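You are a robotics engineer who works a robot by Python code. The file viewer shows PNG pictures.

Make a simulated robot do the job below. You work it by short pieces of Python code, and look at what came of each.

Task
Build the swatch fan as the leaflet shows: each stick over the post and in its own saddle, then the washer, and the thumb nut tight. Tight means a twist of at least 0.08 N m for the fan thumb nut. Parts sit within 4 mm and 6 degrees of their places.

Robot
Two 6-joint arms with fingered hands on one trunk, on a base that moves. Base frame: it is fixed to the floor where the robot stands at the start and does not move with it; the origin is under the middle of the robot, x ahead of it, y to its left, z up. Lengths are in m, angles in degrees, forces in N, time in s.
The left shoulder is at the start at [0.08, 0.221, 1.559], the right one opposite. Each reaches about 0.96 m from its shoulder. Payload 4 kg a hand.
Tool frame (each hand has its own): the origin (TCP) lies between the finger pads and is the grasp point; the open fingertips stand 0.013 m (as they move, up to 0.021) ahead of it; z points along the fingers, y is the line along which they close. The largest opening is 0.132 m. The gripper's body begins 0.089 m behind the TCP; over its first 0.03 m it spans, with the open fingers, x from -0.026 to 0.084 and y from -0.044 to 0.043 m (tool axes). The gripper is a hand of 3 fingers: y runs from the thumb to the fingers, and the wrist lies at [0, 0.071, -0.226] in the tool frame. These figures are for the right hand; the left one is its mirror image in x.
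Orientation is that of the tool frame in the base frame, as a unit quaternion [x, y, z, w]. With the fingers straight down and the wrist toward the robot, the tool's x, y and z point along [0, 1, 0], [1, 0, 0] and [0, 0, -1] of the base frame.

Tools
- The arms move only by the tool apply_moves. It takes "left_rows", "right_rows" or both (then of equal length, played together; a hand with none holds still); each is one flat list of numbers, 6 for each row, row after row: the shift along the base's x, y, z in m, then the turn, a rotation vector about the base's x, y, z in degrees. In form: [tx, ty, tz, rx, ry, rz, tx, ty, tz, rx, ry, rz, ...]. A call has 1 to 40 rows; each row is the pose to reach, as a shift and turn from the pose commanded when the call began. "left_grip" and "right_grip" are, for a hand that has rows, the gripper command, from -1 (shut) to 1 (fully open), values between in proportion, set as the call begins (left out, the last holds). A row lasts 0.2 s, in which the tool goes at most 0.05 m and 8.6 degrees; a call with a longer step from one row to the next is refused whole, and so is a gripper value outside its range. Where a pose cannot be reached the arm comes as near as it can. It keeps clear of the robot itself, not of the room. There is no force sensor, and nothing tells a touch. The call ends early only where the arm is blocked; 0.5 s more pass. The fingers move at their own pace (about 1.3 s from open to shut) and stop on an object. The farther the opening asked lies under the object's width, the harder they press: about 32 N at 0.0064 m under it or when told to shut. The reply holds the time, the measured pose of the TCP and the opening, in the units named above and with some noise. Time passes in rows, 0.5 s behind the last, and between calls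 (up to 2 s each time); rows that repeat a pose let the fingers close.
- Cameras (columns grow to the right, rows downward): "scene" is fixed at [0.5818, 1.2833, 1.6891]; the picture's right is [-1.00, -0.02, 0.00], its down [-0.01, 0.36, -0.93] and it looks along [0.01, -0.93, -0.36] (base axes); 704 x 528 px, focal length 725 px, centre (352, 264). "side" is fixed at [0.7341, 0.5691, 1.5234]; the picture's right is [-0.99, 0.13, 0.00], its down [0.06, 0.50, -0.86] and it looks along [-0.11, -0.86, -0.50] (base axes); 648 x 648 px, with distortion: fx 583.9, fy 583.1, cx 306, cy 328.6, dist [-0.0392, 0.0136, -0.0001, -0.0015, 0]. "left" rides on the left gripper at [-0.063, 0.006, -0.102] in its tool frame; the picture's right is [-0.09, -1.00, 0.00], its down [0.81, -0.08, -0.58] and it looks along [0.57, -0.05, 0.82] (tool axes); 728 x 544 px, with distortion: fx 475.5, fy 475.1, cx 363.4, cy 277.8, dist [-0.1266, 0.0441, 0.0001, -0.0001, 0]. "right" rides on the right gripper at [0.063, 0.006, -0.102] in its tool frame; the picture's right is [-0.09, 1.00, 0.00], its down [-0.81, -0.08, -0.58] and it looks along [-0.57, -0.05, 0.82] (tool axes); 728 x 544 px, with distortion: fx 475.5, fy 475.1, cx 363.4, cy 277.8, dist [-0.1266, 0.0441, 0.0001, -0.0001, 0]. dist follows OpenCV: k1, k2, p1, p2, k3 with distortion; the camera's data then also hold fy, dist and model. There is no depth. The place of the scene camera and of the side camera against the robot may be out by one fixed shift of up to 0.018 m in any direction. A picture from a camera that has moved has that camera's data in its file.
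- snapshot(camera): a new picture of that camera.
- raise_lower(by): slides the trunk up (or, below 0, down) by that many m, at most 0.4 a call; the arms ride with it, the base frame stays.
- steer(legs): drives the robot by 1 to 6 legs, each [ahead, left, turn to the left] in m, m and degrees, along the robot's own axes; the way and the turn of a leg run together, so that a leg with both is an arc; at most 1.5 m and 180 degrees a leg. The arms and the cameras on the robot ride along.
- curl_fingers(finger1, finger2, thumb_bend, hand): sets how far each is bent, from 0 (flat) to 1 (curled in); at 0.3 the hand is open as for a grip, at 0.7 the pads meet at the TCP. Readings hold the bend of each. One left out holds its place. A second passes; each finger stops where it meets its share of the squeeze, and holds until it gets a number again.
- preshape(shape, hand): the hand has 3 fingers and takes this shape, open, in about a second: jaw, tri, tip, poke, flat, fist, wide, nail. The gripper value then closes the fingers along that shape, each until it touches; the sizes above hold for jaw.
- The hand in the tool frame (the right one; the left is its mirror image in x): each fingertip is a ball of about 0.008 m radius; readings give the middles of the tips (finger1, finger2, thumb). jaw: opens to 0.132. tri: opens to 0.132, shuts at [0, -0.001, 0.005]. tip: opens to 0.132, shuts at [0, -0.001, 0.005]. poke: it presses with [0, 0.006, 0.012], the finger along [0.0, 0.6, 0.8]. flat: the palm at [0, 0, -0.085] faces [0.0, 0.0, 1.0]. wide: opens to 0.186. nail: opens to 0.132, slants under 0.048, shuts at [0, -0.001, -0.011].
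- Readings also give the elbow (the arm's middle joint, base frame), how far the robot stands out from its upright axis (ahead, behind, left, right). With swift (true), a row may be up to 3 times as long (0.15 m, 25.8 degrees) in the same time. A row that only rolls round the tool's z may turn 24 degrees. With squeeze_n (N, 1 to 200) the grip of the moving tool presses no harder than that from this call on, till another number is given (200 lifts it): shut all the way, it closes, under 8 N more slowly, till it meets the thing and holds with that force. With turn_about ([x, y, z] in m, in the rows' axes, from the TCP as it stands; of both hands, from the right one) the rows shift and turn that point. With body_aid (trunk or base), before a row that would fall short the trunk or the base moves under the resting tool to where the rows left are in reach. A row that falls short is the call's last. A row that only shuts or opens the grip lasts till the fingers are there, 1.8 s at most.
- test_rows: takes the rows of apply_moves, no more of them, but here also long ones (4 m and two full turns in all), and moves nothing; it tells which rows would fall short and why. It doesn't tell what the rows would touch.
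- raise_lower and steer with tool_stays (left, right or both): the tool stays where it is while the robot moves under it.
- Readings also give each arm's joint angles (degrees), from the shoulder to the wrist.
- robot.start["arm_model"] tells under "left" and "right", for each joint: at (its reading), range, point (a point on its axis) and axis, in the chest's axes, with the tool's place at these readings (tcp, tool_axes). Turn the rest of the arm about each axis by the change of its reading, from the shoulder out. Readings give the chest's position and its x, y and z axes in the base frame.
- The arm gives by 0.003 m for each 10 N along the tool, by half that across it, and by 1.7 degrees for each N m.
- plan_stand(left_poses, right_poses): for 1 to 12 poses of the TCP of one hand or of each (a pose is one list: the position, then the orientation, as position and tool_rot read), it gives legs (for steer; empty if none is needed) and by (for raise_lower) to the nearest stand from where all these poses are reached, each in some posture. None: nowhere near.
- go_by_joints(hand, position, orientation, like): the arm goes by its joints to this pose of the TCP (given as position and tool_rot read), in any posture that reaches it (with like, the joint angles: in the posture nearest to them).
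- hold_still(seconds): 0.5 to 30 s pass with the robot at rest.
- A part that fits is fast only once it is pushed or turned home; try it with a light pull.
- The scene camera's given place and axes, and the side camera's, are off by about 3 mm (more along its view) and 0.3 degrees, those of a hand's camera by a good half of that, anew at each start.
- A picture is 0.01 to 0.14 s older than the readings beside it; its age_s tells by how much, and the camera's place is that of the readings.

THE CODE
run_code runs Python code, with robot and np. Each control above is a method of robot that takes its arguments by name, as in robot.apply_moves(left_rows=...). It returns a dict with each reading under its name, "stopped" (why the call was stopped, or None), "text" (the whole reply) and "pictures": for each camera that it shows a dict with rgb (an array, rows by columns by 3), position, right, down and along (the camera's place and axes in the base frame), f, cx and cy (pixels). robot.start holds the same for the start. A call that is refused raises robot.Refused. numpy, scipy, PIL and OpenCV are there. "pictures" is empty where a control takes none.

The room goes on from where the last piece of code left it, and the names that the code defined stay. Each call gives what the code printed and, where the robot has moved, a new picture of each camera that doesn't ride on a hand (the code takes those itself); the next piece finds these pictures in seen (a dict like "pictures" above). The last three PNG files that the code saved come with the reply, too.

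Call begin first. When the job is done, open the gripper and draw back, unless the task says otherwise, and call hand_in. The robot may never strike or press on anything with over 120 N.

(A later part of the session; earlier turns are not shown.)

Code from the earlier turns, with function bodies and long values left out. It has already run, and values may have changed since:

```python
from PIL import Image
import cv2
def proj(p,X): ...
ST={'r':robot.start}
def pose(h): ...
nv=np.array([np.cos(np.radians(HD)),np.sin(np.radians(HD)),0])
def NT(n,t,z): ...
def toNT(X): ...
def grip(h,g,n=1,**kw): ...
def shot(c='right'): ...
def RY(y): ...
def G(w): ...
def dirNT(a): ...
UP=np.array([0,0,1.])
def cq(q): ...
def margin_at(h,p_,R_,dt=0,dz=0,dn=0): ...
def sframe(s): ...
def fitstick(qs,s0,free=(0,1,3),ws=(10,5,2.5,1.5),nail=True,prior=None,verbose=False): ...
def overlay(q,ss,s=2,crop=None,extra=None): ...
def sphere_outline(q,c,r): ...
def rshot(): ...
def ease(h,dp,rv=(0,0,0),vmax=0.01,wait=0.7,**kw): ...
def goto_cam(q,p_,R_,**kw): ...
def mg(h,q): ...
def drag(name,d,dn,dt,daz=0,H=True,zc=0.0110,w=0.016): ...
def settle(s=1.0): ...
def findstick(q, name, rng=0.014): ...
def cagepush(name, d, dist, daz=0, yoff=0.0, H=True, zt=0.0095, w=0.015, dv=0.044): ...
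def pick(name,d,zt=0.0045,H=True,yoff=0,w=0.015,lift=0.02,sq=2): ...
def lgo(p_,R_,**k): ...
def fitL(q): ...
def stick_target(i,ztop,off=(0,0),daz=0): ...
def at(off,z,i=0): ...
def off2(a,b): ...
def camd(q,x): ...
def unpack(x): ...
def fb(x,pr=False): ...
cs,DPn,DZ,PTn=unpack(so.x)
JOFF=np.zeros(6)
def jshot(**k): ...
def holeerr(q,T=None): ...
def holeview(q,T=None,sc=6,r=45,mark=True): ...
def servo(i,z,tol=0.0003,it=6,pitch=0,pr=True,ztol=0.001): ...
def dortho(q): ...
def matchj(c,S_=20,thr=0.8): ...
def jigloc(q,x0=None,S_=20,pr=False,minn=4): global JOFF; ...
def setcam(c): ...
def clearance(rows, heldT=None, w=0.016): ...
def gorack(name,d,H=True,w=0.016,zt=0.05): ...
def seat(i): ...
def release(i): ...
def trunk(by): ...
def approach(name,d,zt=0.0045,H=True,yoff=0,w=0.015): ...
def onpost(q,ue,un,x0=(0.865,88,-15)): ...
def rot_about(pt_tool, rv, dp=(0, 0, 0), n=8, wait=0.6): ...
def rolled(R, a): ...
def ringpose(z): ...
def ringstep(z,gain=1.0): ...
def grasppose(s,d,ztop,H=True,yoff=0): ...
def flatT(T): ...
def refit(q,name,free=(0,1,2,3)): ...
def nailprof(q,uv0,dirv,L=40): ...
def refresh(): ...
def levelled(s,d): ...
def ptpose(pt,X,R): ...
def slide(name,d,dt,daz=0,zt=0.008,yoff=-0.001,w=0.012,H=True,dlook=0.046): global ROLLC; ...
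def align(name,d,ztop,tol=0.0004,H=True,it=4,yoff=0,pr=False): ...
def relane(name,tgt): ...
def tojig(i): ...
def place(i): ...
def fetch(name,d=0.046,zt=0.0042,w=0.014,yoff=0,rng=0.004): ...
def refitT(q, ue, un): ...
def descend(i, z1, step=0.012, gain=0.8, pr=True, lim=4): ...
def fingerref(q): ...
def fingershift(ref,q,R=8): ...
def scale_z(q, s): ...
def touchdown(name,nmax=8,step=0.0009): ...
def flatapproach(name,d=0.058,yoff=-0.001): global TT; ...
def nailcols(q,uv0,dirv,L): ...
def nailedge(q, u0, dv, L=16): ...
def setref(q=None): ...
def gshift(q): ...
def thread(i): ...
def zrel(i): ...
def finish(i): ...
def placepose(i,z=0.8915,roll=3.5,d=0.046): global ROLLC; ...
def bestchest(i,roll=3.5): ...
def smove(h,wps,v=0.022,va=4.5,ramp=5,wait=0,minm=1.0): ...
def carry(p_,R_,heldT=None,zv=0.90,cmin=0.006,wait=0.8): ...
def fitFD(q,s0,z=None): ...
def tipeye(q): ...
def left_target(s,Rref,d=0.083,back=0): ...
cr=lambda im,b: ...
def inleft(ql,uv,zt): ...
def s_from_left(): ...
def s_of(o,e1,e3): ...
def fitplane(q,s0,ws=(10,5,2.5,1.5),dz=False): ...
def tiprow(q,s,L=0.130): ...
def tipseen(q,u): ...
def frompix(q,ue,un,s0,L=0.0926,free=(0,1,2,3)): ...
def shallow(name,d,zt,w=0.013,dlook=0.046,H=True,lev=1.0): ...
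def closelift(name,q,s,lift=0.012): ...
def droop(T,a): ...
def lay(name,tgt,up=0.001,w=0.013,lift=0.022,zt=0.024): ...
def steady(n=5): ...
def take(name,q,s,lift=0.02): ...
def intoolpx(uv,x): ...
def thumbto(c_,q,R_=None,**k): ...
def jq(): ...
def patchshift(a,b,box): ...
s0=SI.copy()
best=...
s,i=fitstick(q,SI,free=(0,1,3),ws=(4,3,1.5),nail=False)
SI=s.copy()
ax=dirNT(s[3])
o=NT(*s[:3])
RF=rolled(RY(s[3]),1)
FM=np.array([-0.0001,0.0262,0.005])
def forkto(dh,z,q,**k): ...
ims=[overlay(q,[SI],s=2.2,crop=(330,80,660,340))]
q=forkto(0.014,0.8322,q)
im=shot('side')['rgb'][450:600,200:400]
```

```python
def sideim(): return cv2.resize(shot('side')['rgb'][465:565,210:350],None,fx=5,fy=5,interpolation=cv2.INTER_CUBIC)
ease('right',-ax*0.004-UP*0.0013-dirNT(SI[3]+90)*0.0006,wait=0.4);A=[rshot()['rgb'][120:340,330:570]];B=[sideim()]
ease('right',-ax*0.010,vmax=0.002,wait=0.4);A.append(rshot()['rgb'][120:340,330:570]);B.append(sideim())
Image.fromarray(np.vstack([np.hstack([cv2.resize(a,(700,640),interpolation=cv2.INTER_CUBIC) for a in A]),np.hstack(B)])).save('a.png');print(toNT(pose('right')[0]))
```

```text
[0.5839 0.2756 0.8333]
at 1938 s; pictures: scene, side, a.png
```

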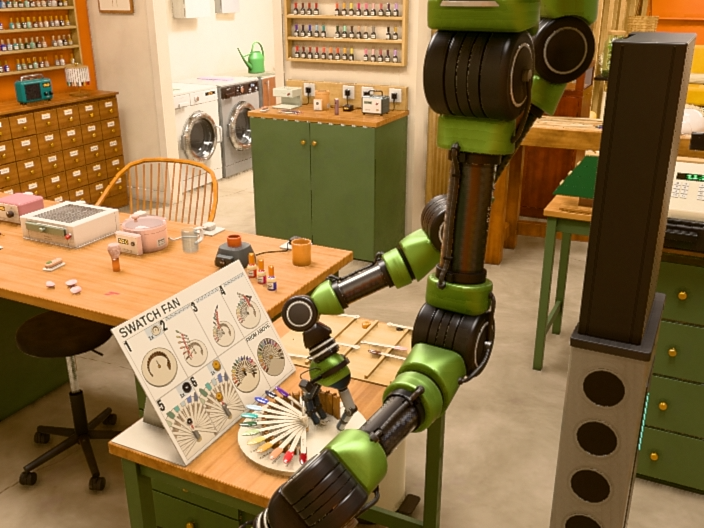

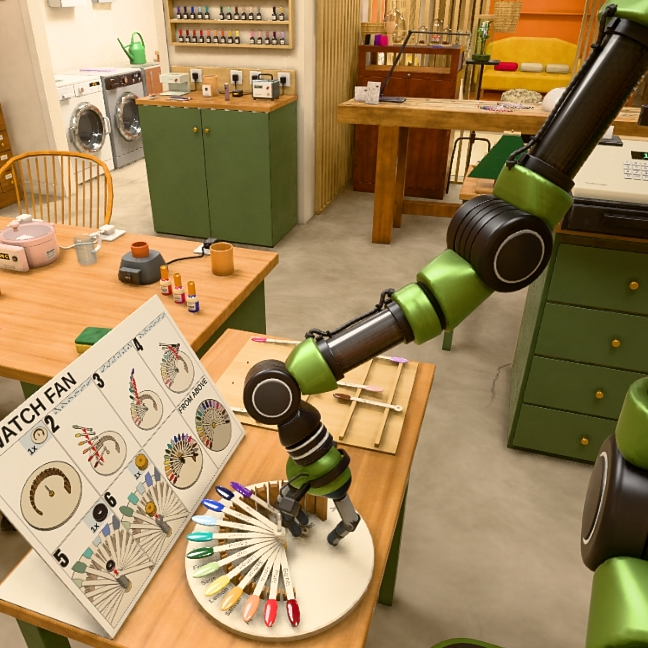

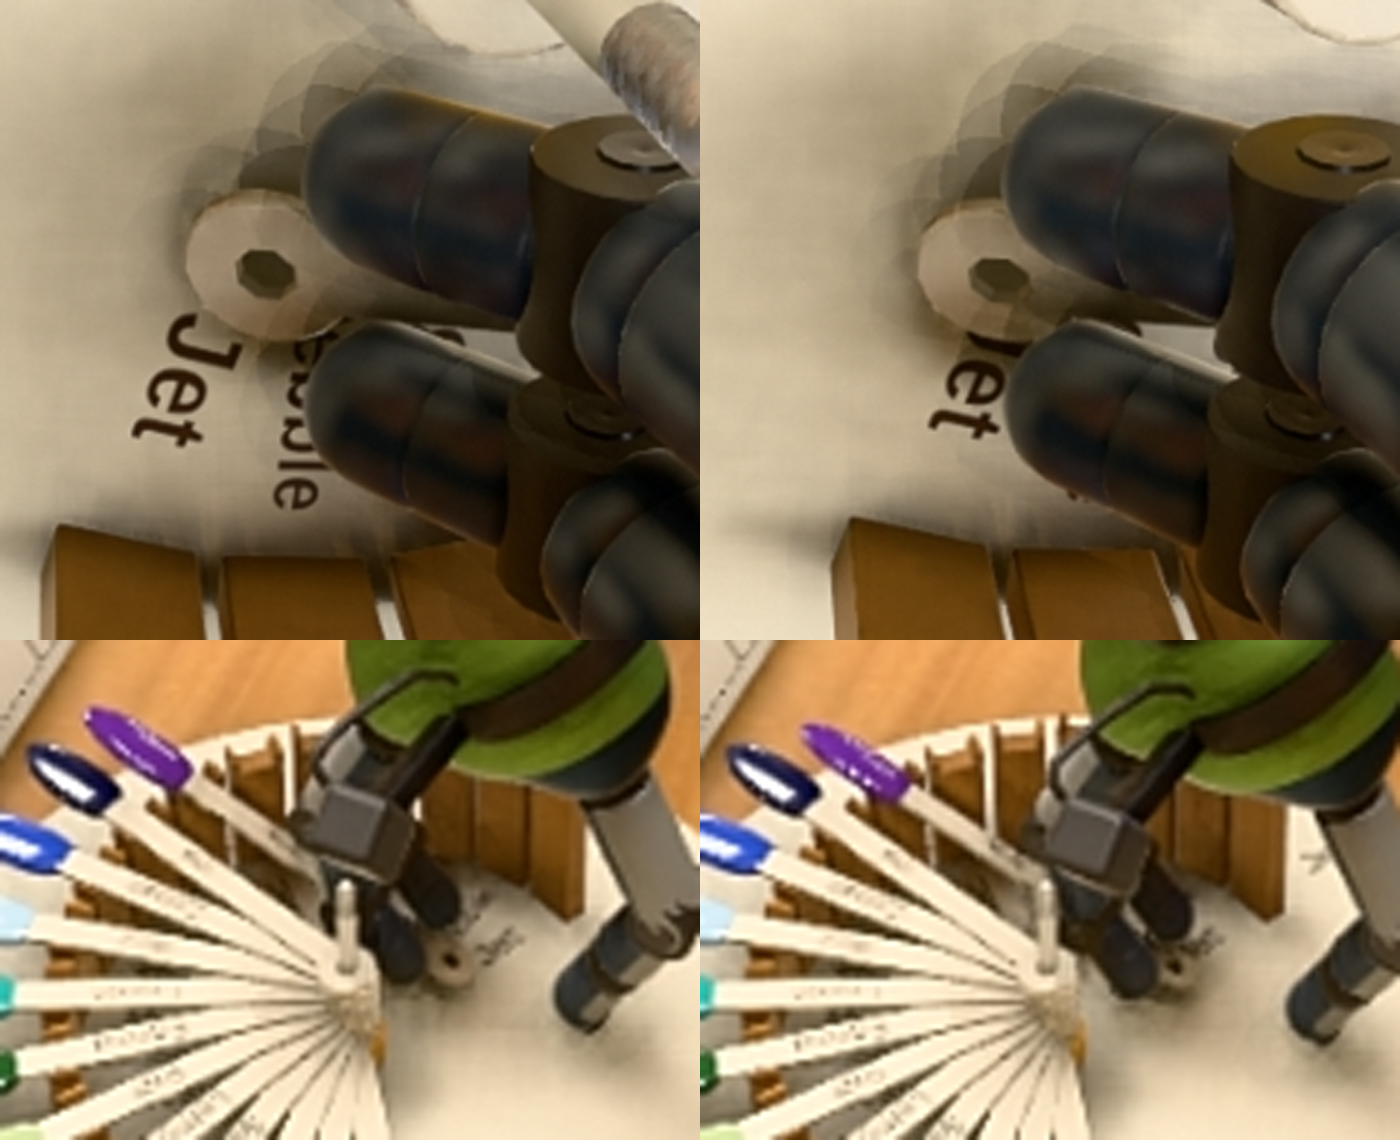

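```python
A=[];B=[]
for k in range(2):
    ease('right',dirNT(166)*0.016-UP*0.0002,vmax=0.002,wait=0.5);A.append(rshot()['rgb'][120:340,330:570]);B.append(sideim());print(toNT(pose('right')[0]))
Image.fromarray(np.vstack([np.hstack([cv2.resize(a,(700,640),interpolation=cv2.INTER_CUBIC) for a in A]),np.hstack(B)])).save('a.png')
```

```text
[0.5688 0.2796 0.832 ]
[0.553  0.2843 0.833 ]
at 1944 s; pictures: scene, side, a.png
```

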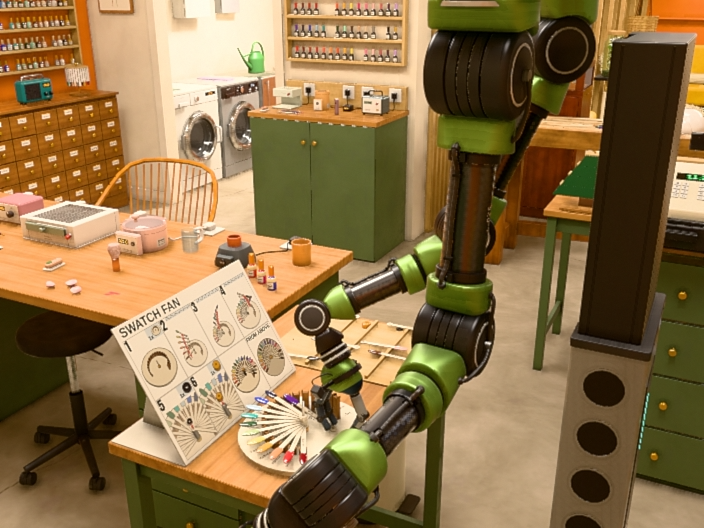

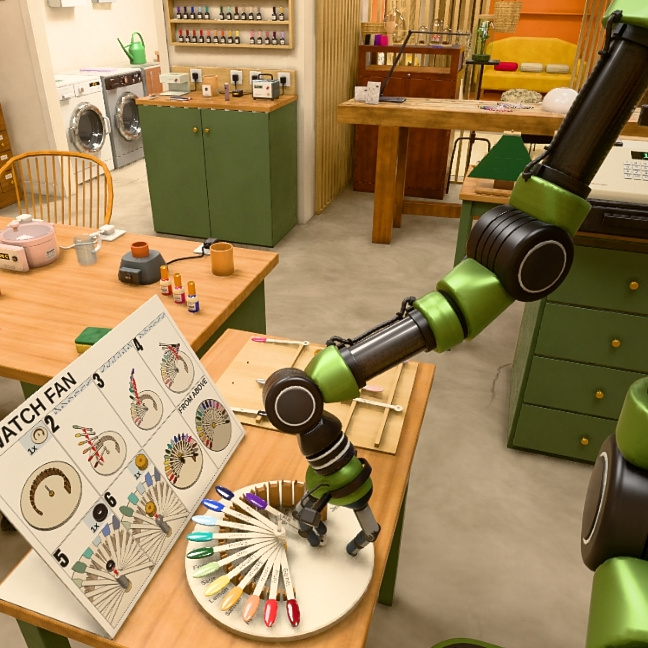

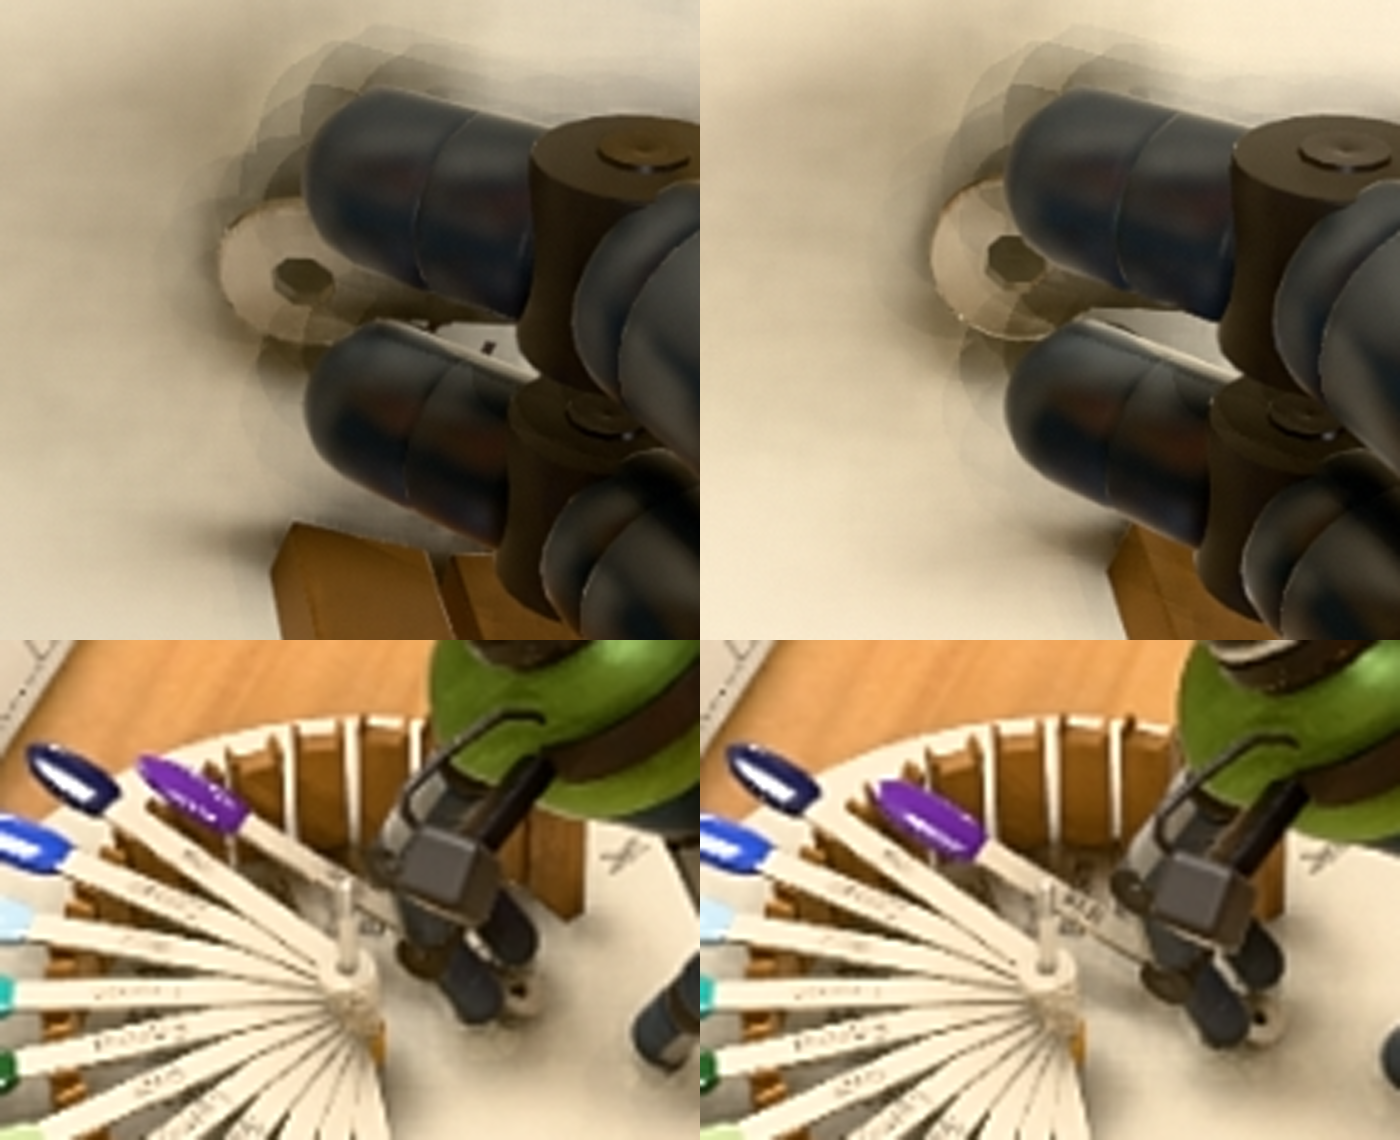

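```python
A=[];B=[]
for k in range(2):
    ease('right',dirNT(163)*0.007-UP*0.0002,vmax=0.0012,wait=0.7);A.append(rshot()['rgb'][120:340,330:570]);B.append(sideim());print(toNT(pose('right')[0]))
Image.fromarray(np.vstack([np.hstack([cv2.resize(a,(700,640),interpolation=cv2.INTER_CUBIC) for a in A]),np.hstack(B)])).save('a.png')
```

```text
[0.5467 0.2866 0.8324]
[0.5395 0.2877 0.8337]
at 1950 s; pictures: scene, side, a.png
```

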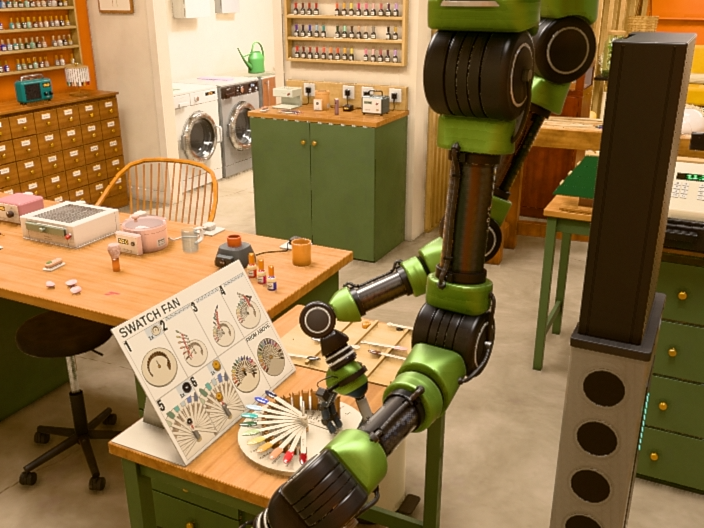

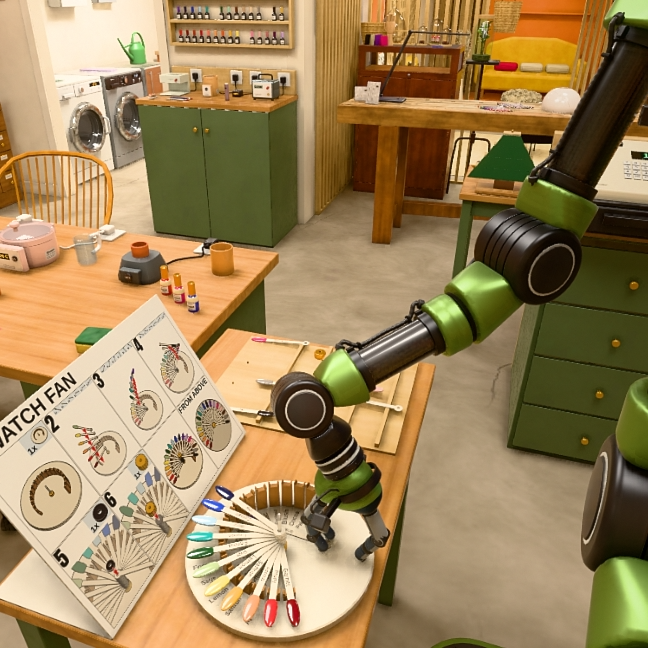

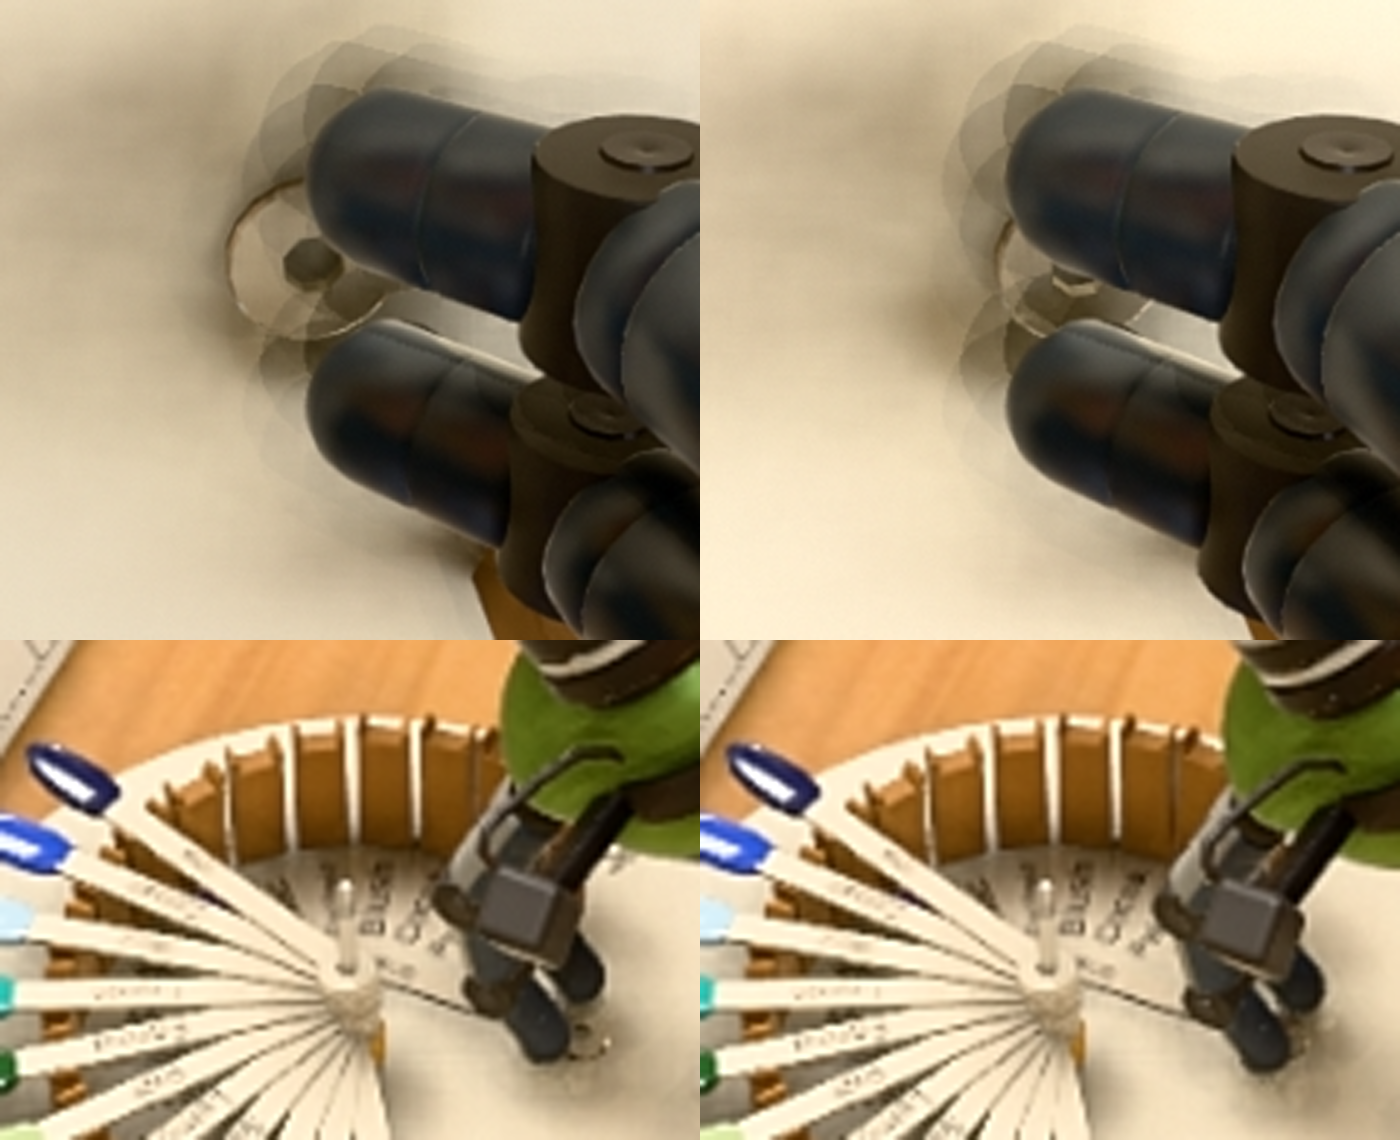

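```python
ease('right',UP*0.035,wait=0);q=jq();print(q.get('jn'))
s0=np.array([0.565,0.284,DZ+0.0024,-5,0,0]);best=None
for dn in np.arange(-0.005,0.0051,0.001):
    for dt in np.arange(-0.005,0.0051,0.001):
        t=s0.copy();t[0]+=dn;t[1]+=dt;u=proj(q,sframe(t)[0])[0];v=cv2.getRectSubPix(q['rgb'],(9,9),(float(u[0]),float(u[1]))).mean()
        if best is None or v<best[0]: best=(v,t)
print(best)
Image.fromarray(overlay(q,[s0],s=1.8)).save('a.png')
```

```text
4
(np.float64(37.60082304526749), array([ 0.566 ,  0.279 ,  0.8206, -5.    ,  0.    ,  0.    ]))
at 1952 s; pictures: scene, side, a.png
```

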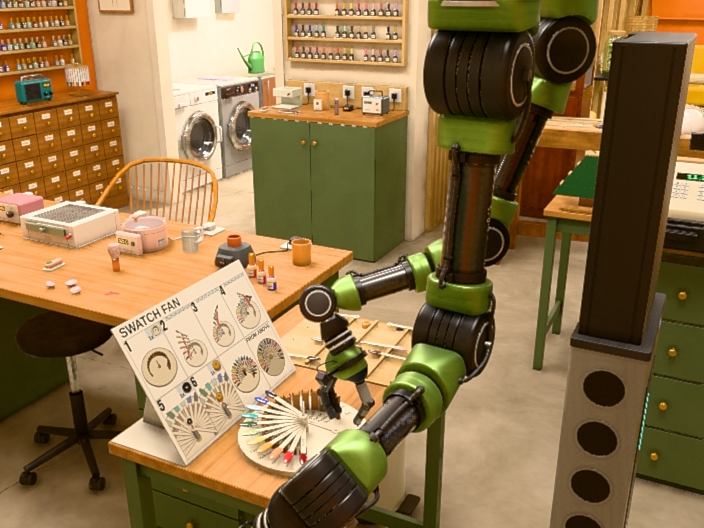

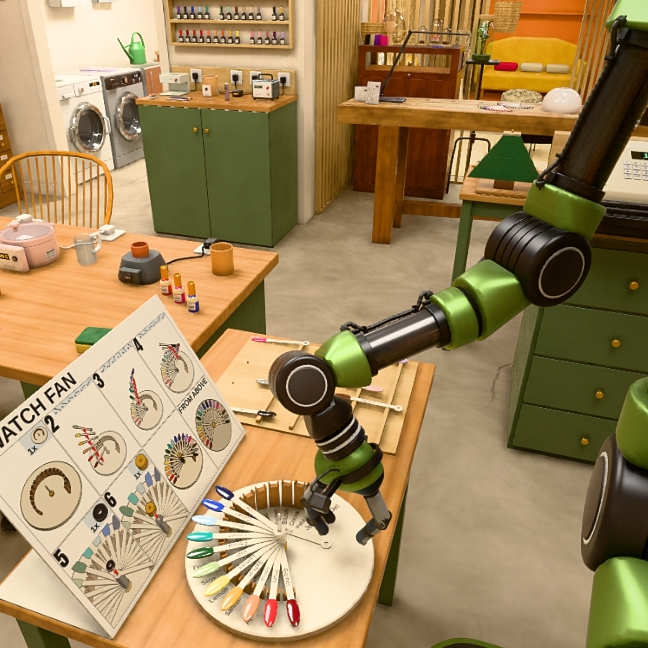

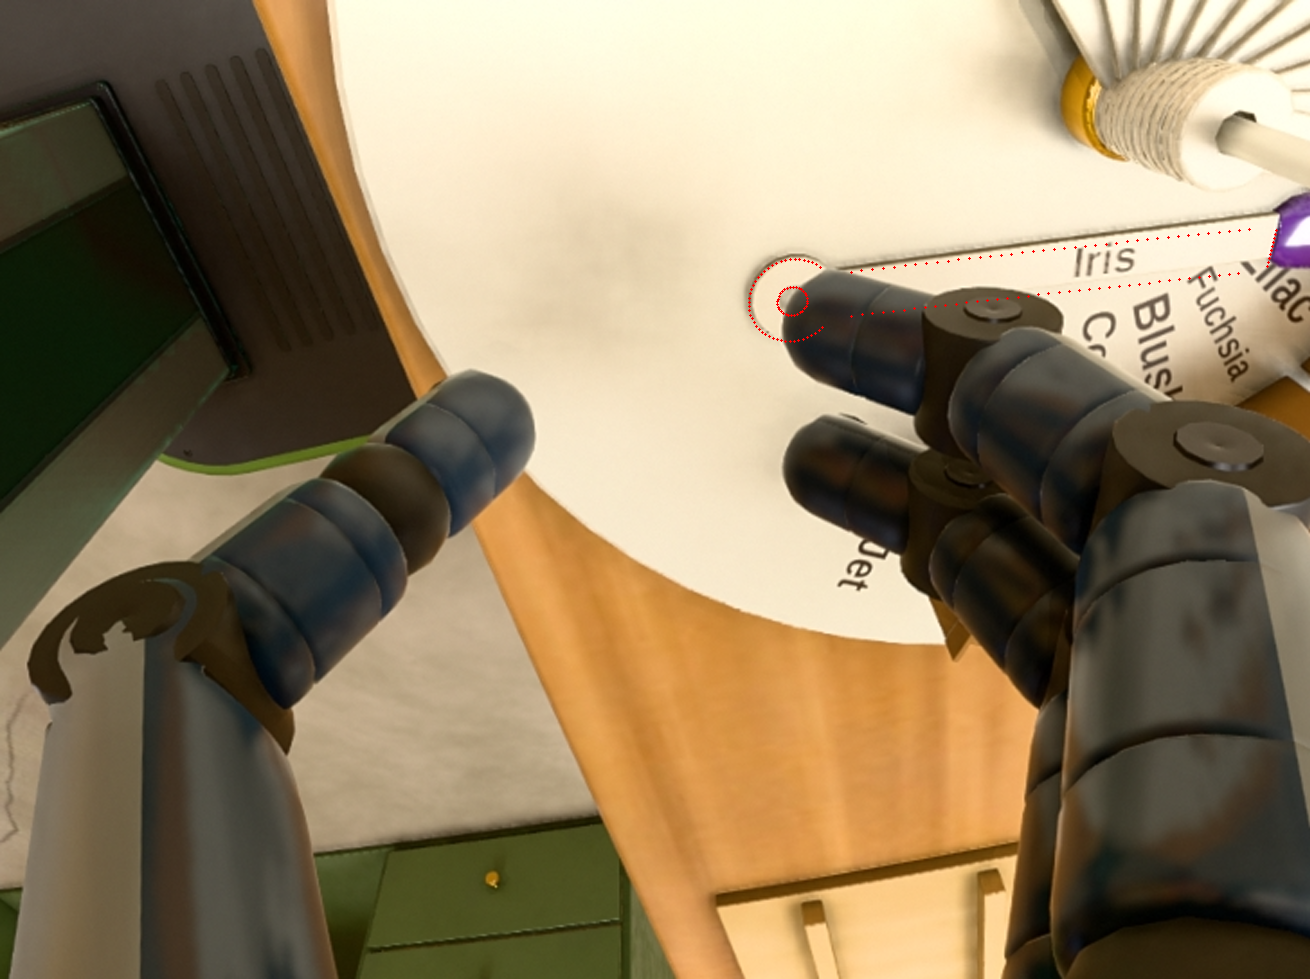

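```python
s,i=fitstick(q,np.array([0.565,0.2845,DZ+0.0024,-3.8,0,0]),free=(0,1,3),ws=(4,2,1.5));print(s,i);SI=s.copy()
RD=rolled(RY(-10),13);ease('right',-nv*0.045+UP*0.005,vmax=0.015,wait=0);grip('right',0.8,n=5,squeeze_n=20);settle(0.5)
TH=np.array(ST['r']['right_fingertips'])[0];print(TH*1000)
cb=NT(s[0],s[1],DZ+0.0024+0.0075);print(margin_at('right',cb-RD.apply(TH),RD)[0],margin_at('right',cb-RD.apply(TH)-nv*0.055,RD)[0],toNT(cb+RD.apply([-0.012,-0.134,0])))
q=jq();thumbto(cb+UP*0.03,q);q=jq();thumbto(cb+UP*0.008,q);q=jq();tw=q['tp']+q['TR']@TH;print(toNT(tw-cb)*1000,q.get('jn'))
Image.fromarray(overlay(q,[SI],s=3,extra=sphere_outline(q,tw,0.008),crop=(400,60,728,360))).save('a.png')
im=shot('side')['rgb'][470:600,260:420];Image.fromarray(cv2.resize(im,None,fx=6,fy=6,interpolation=cv2.INTER_CUBIC)).save('b.png')
```

```text
[ 0.5653  0.2842  0.8206 -3.6823  0.      0.    ] {'n': [8, 16, 54, 10], 'med': [1.47, 0.02, 0.08, 0.81], 'mad': 0.14}
[11.4 66.9  4.5]
27.608266874201973 29.146742893593157 [0.4346 0.295  0.798 ]
[ 0.2361 -0.2064  8.0238] None
at 1961 s; pictures: scene, side, err.png, a.png, b.png
```

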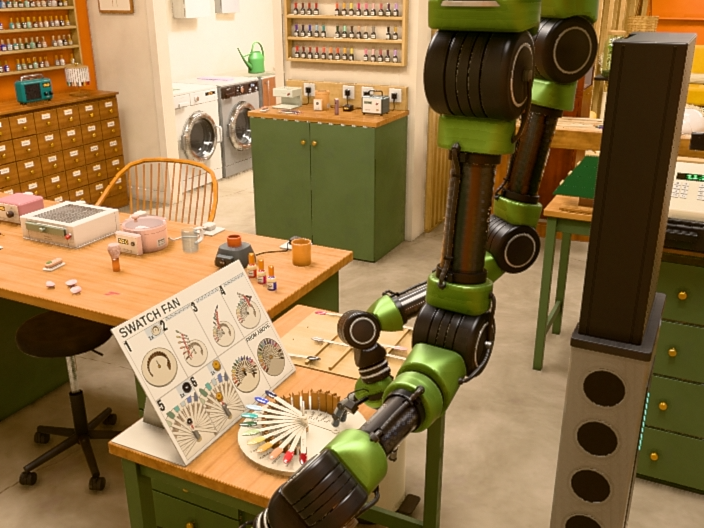

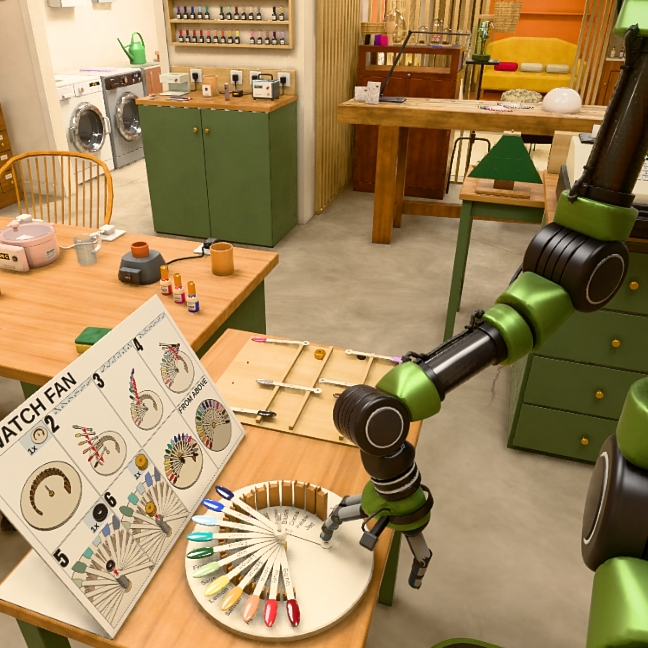

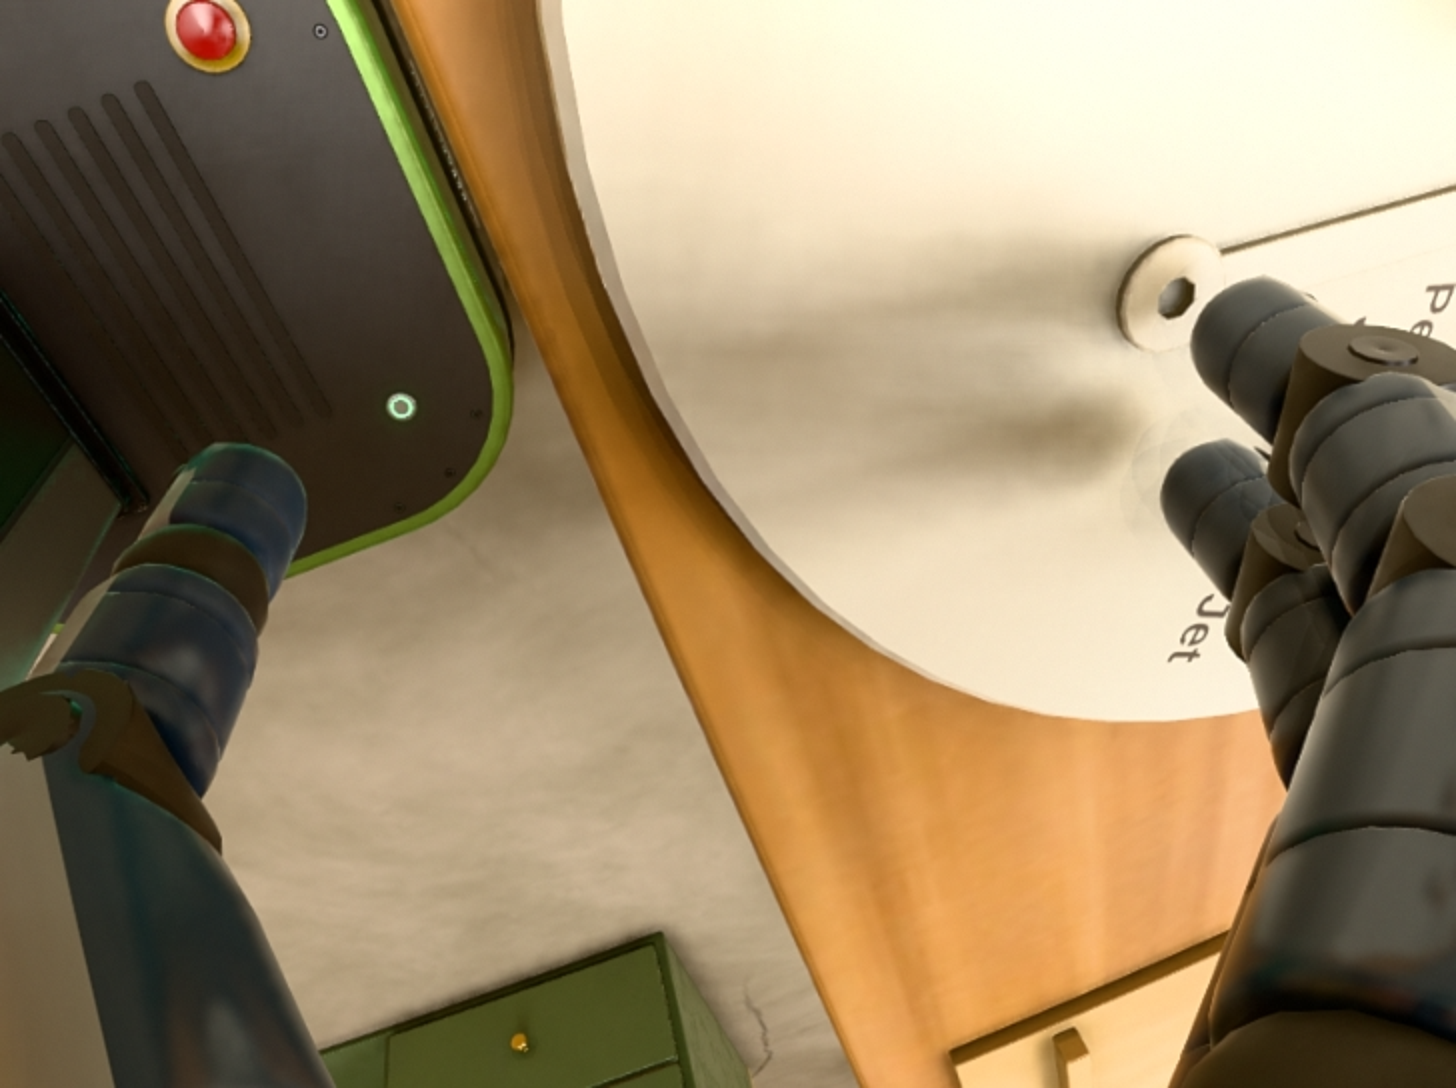

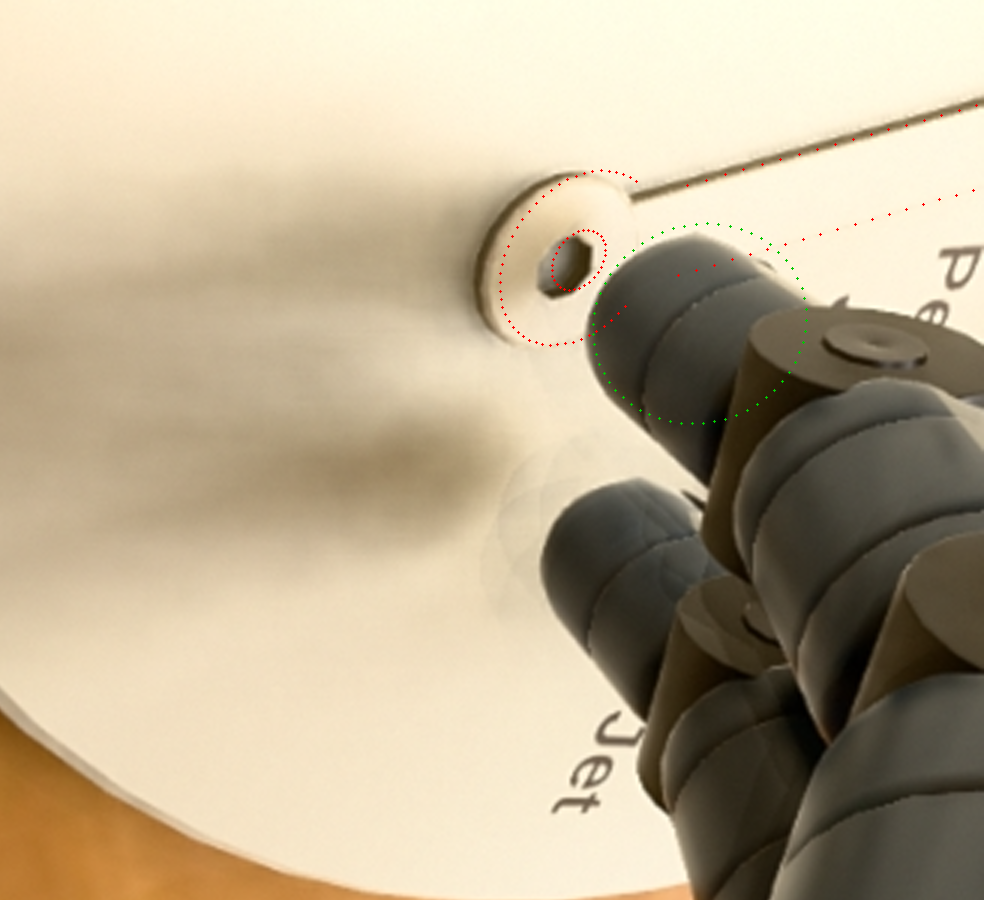

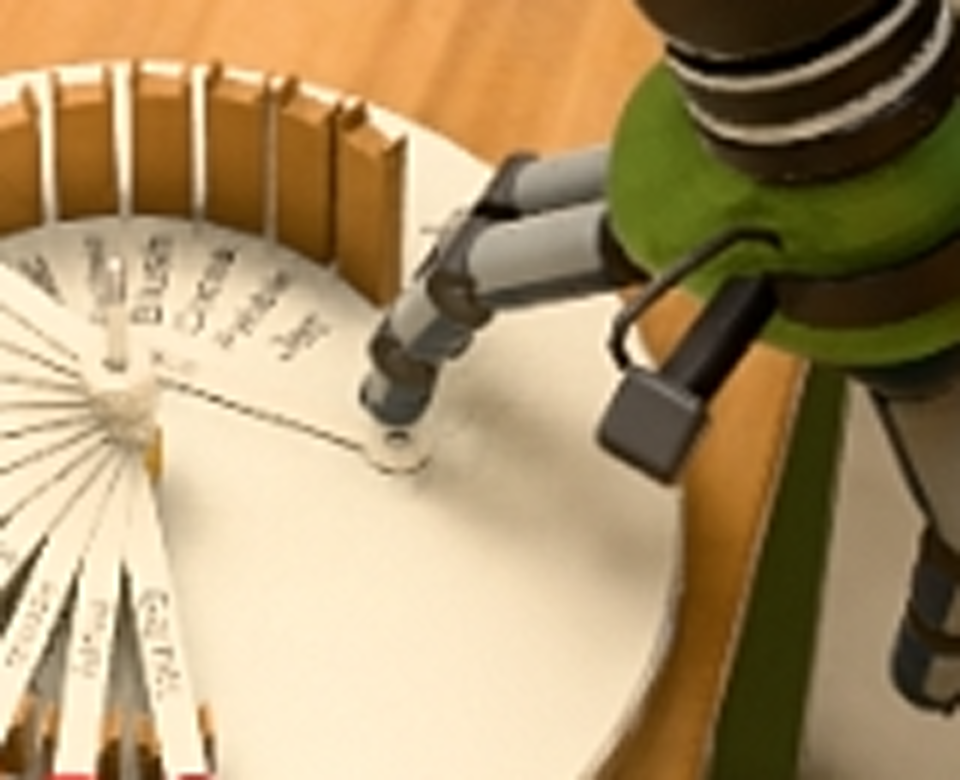

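```python
cb=cb-nv*0.0013
def rq(): return setcam(camd(rshot(),JOFF))
thumbto(cb+UP*0.003,q);q=rq();qref=q;e=q['tp']+q['TR']@TH-cb;print(toNT(e)*1000);zc=e[2]
for k in range(5):
    ease('right',-e*[0.7,0.7,0]*(k<2)-UP*0.001,wait=0.4);q=rq();e=q['tp']+q['TR']@TH-cb;zc-=0.001;sh=patchshift(qref,q,(655,160,720,200));print(k,'cmd %.1f'%(zc*1000),(toNT(e)*1000).round(1),sh)
    if (sh and np.hypot(*sh)>1.2) or e[2]-zc>0.0011: break
A=[q['rgb'][80:280,500:728]]
ease('right',dirNT(160)*0.008,vmax=0.002,wait=0.4);q=rq();A.append(q['rgb'][80:280,500:728]);print((toNT(q['tp']+q['TR']@TH-cb)*1000).round(1))
Image.fromarray(np.hstack([cv2.resize(a,None,fx=3,fy=3,interpolation=cv2.INTER_CUBIC) for a in A])).save('a.png')
im=shot('side')['rgb'][470:600,260:420];Image.fromarray(cv2.resize(im,None,fx=6,fy=6,interpolation=cv2.INTER_CUBIC)).save('b.png')
```

```text
[-0.6266  0.4587  2.7366]
0 cmd 1.7 [-0.9 -0.9  1.7] (np.float64(0.01), np.float64(-0.04))
1 cmd 0.7 [ 1.2 -0.2  0.9] (np.float64(-0.03), np.float64(-0.02))
2 cmd -0.3 [1.1 0.2 0.4] (np.float64(-0.03), np.float64(-0.02))
3 cmd -1.3 [ 0.5  0.1 -1. ] (np.float64(-0.01), np.float64(-0.03))
4 cmd -2.3 [ 0.4  0.6 -1.5] (np.float64(0.09), np.float64(-0.05))
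[-6.8  3.1 -1.7]
at 1971 s; pictures: scene, side, a.png, b.png
```

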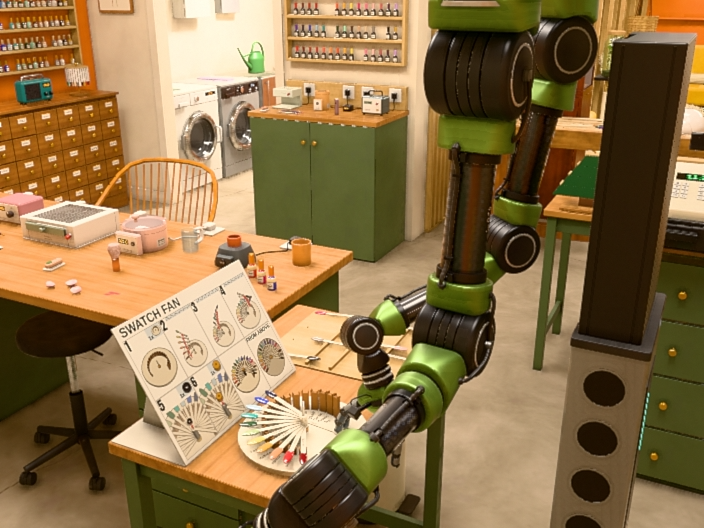

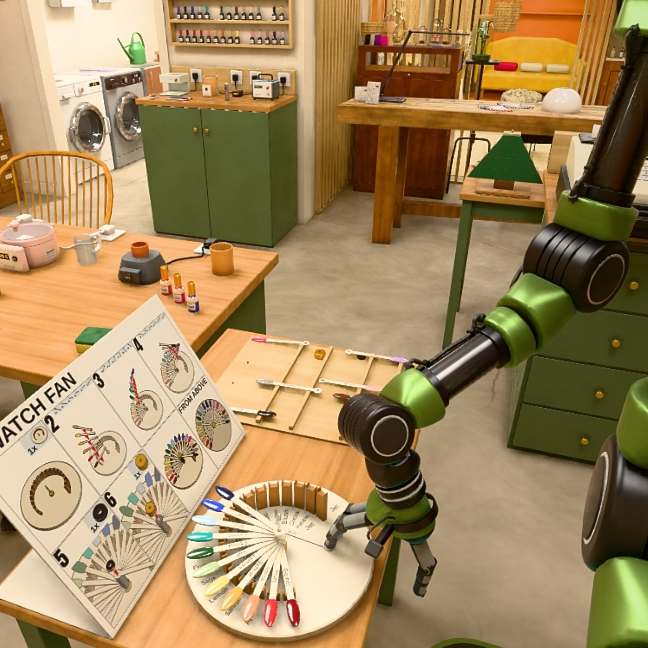

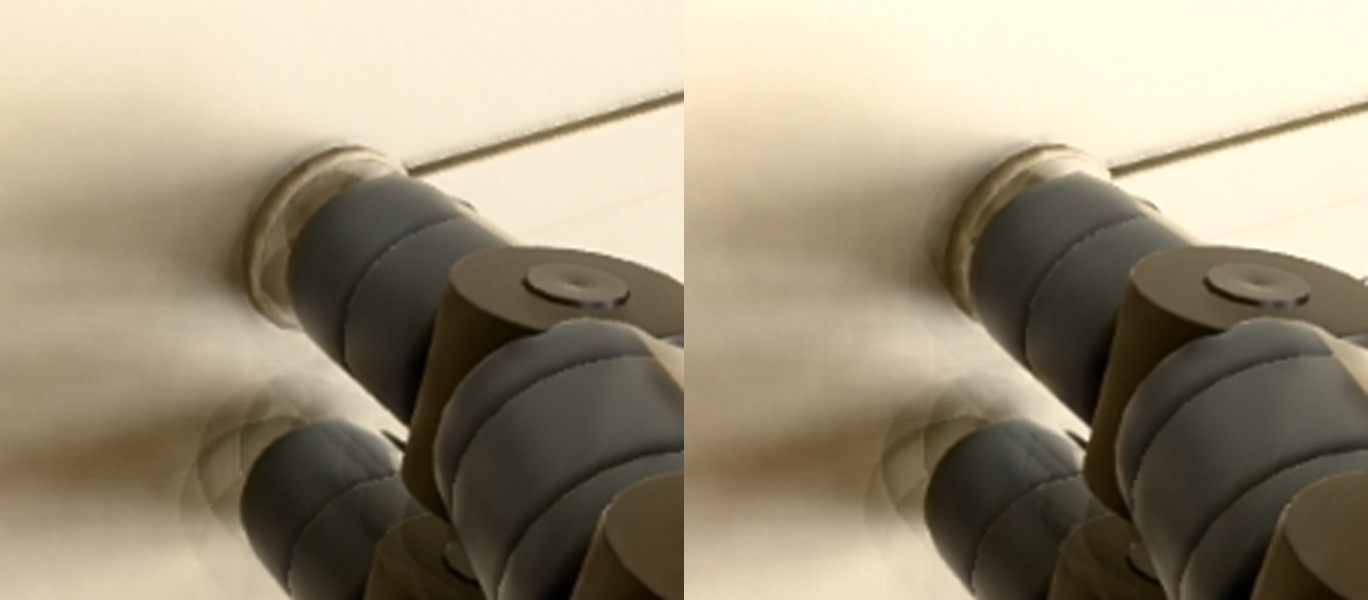

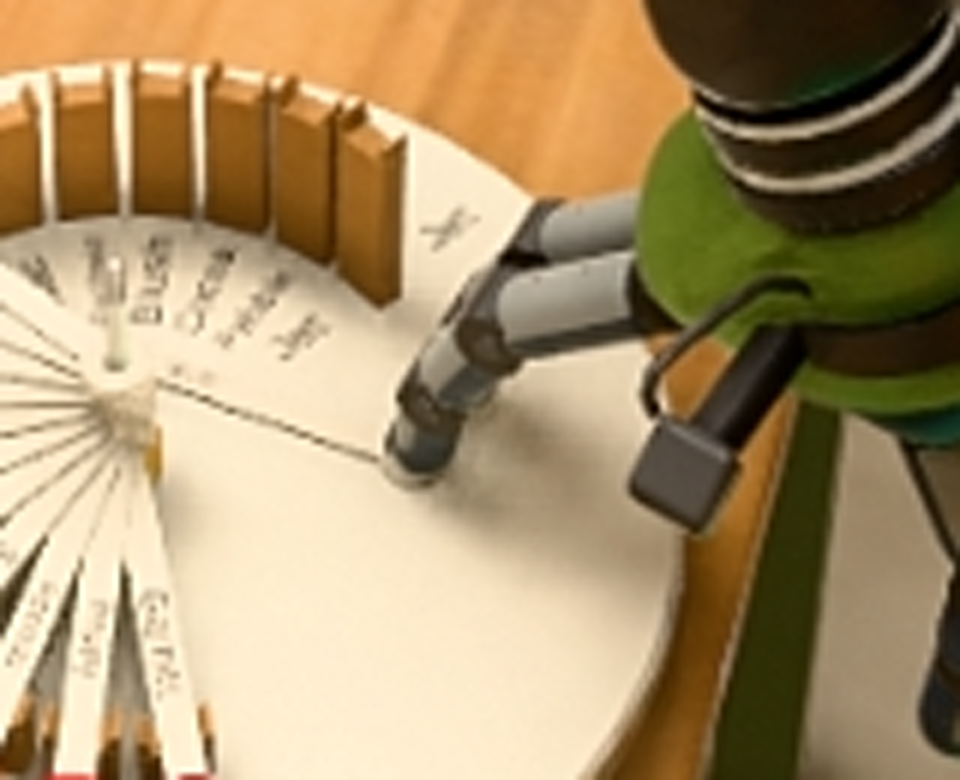

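```python
A=[]
ease('right',-UP*0.0005,wait=0)
for k in range(2):
    ease('right',NT(-0.0225,0.009,0),vmax=0.003,wait=0.4);q=rq();A.append(q['rgb'][80:280,500:728]);print((toNT(q['tp']+q['TR']@TH)).round(4))
ease('right',UP*0.03,wait=0.5);q=rq()
Image.fromarray(np.hstack([cv2.resize(a,None,fx=3,fy=3,interpolation=cv2.INTER_CUBIC) for a in A])).save('a.png')
im=shot('side')['rgb'][470:600,260:420];Image.fromarray(cv2.resize(im,None,fx=6,fy=6,interpolation=cv2.INTER_CUBIC)).save('b.png')
```

```text
[0.535  0.2965 0.8269]
[0.5115 0.3049 0.826 ]
at 1981 s; pictures: scene, side, a.png, b.png
```

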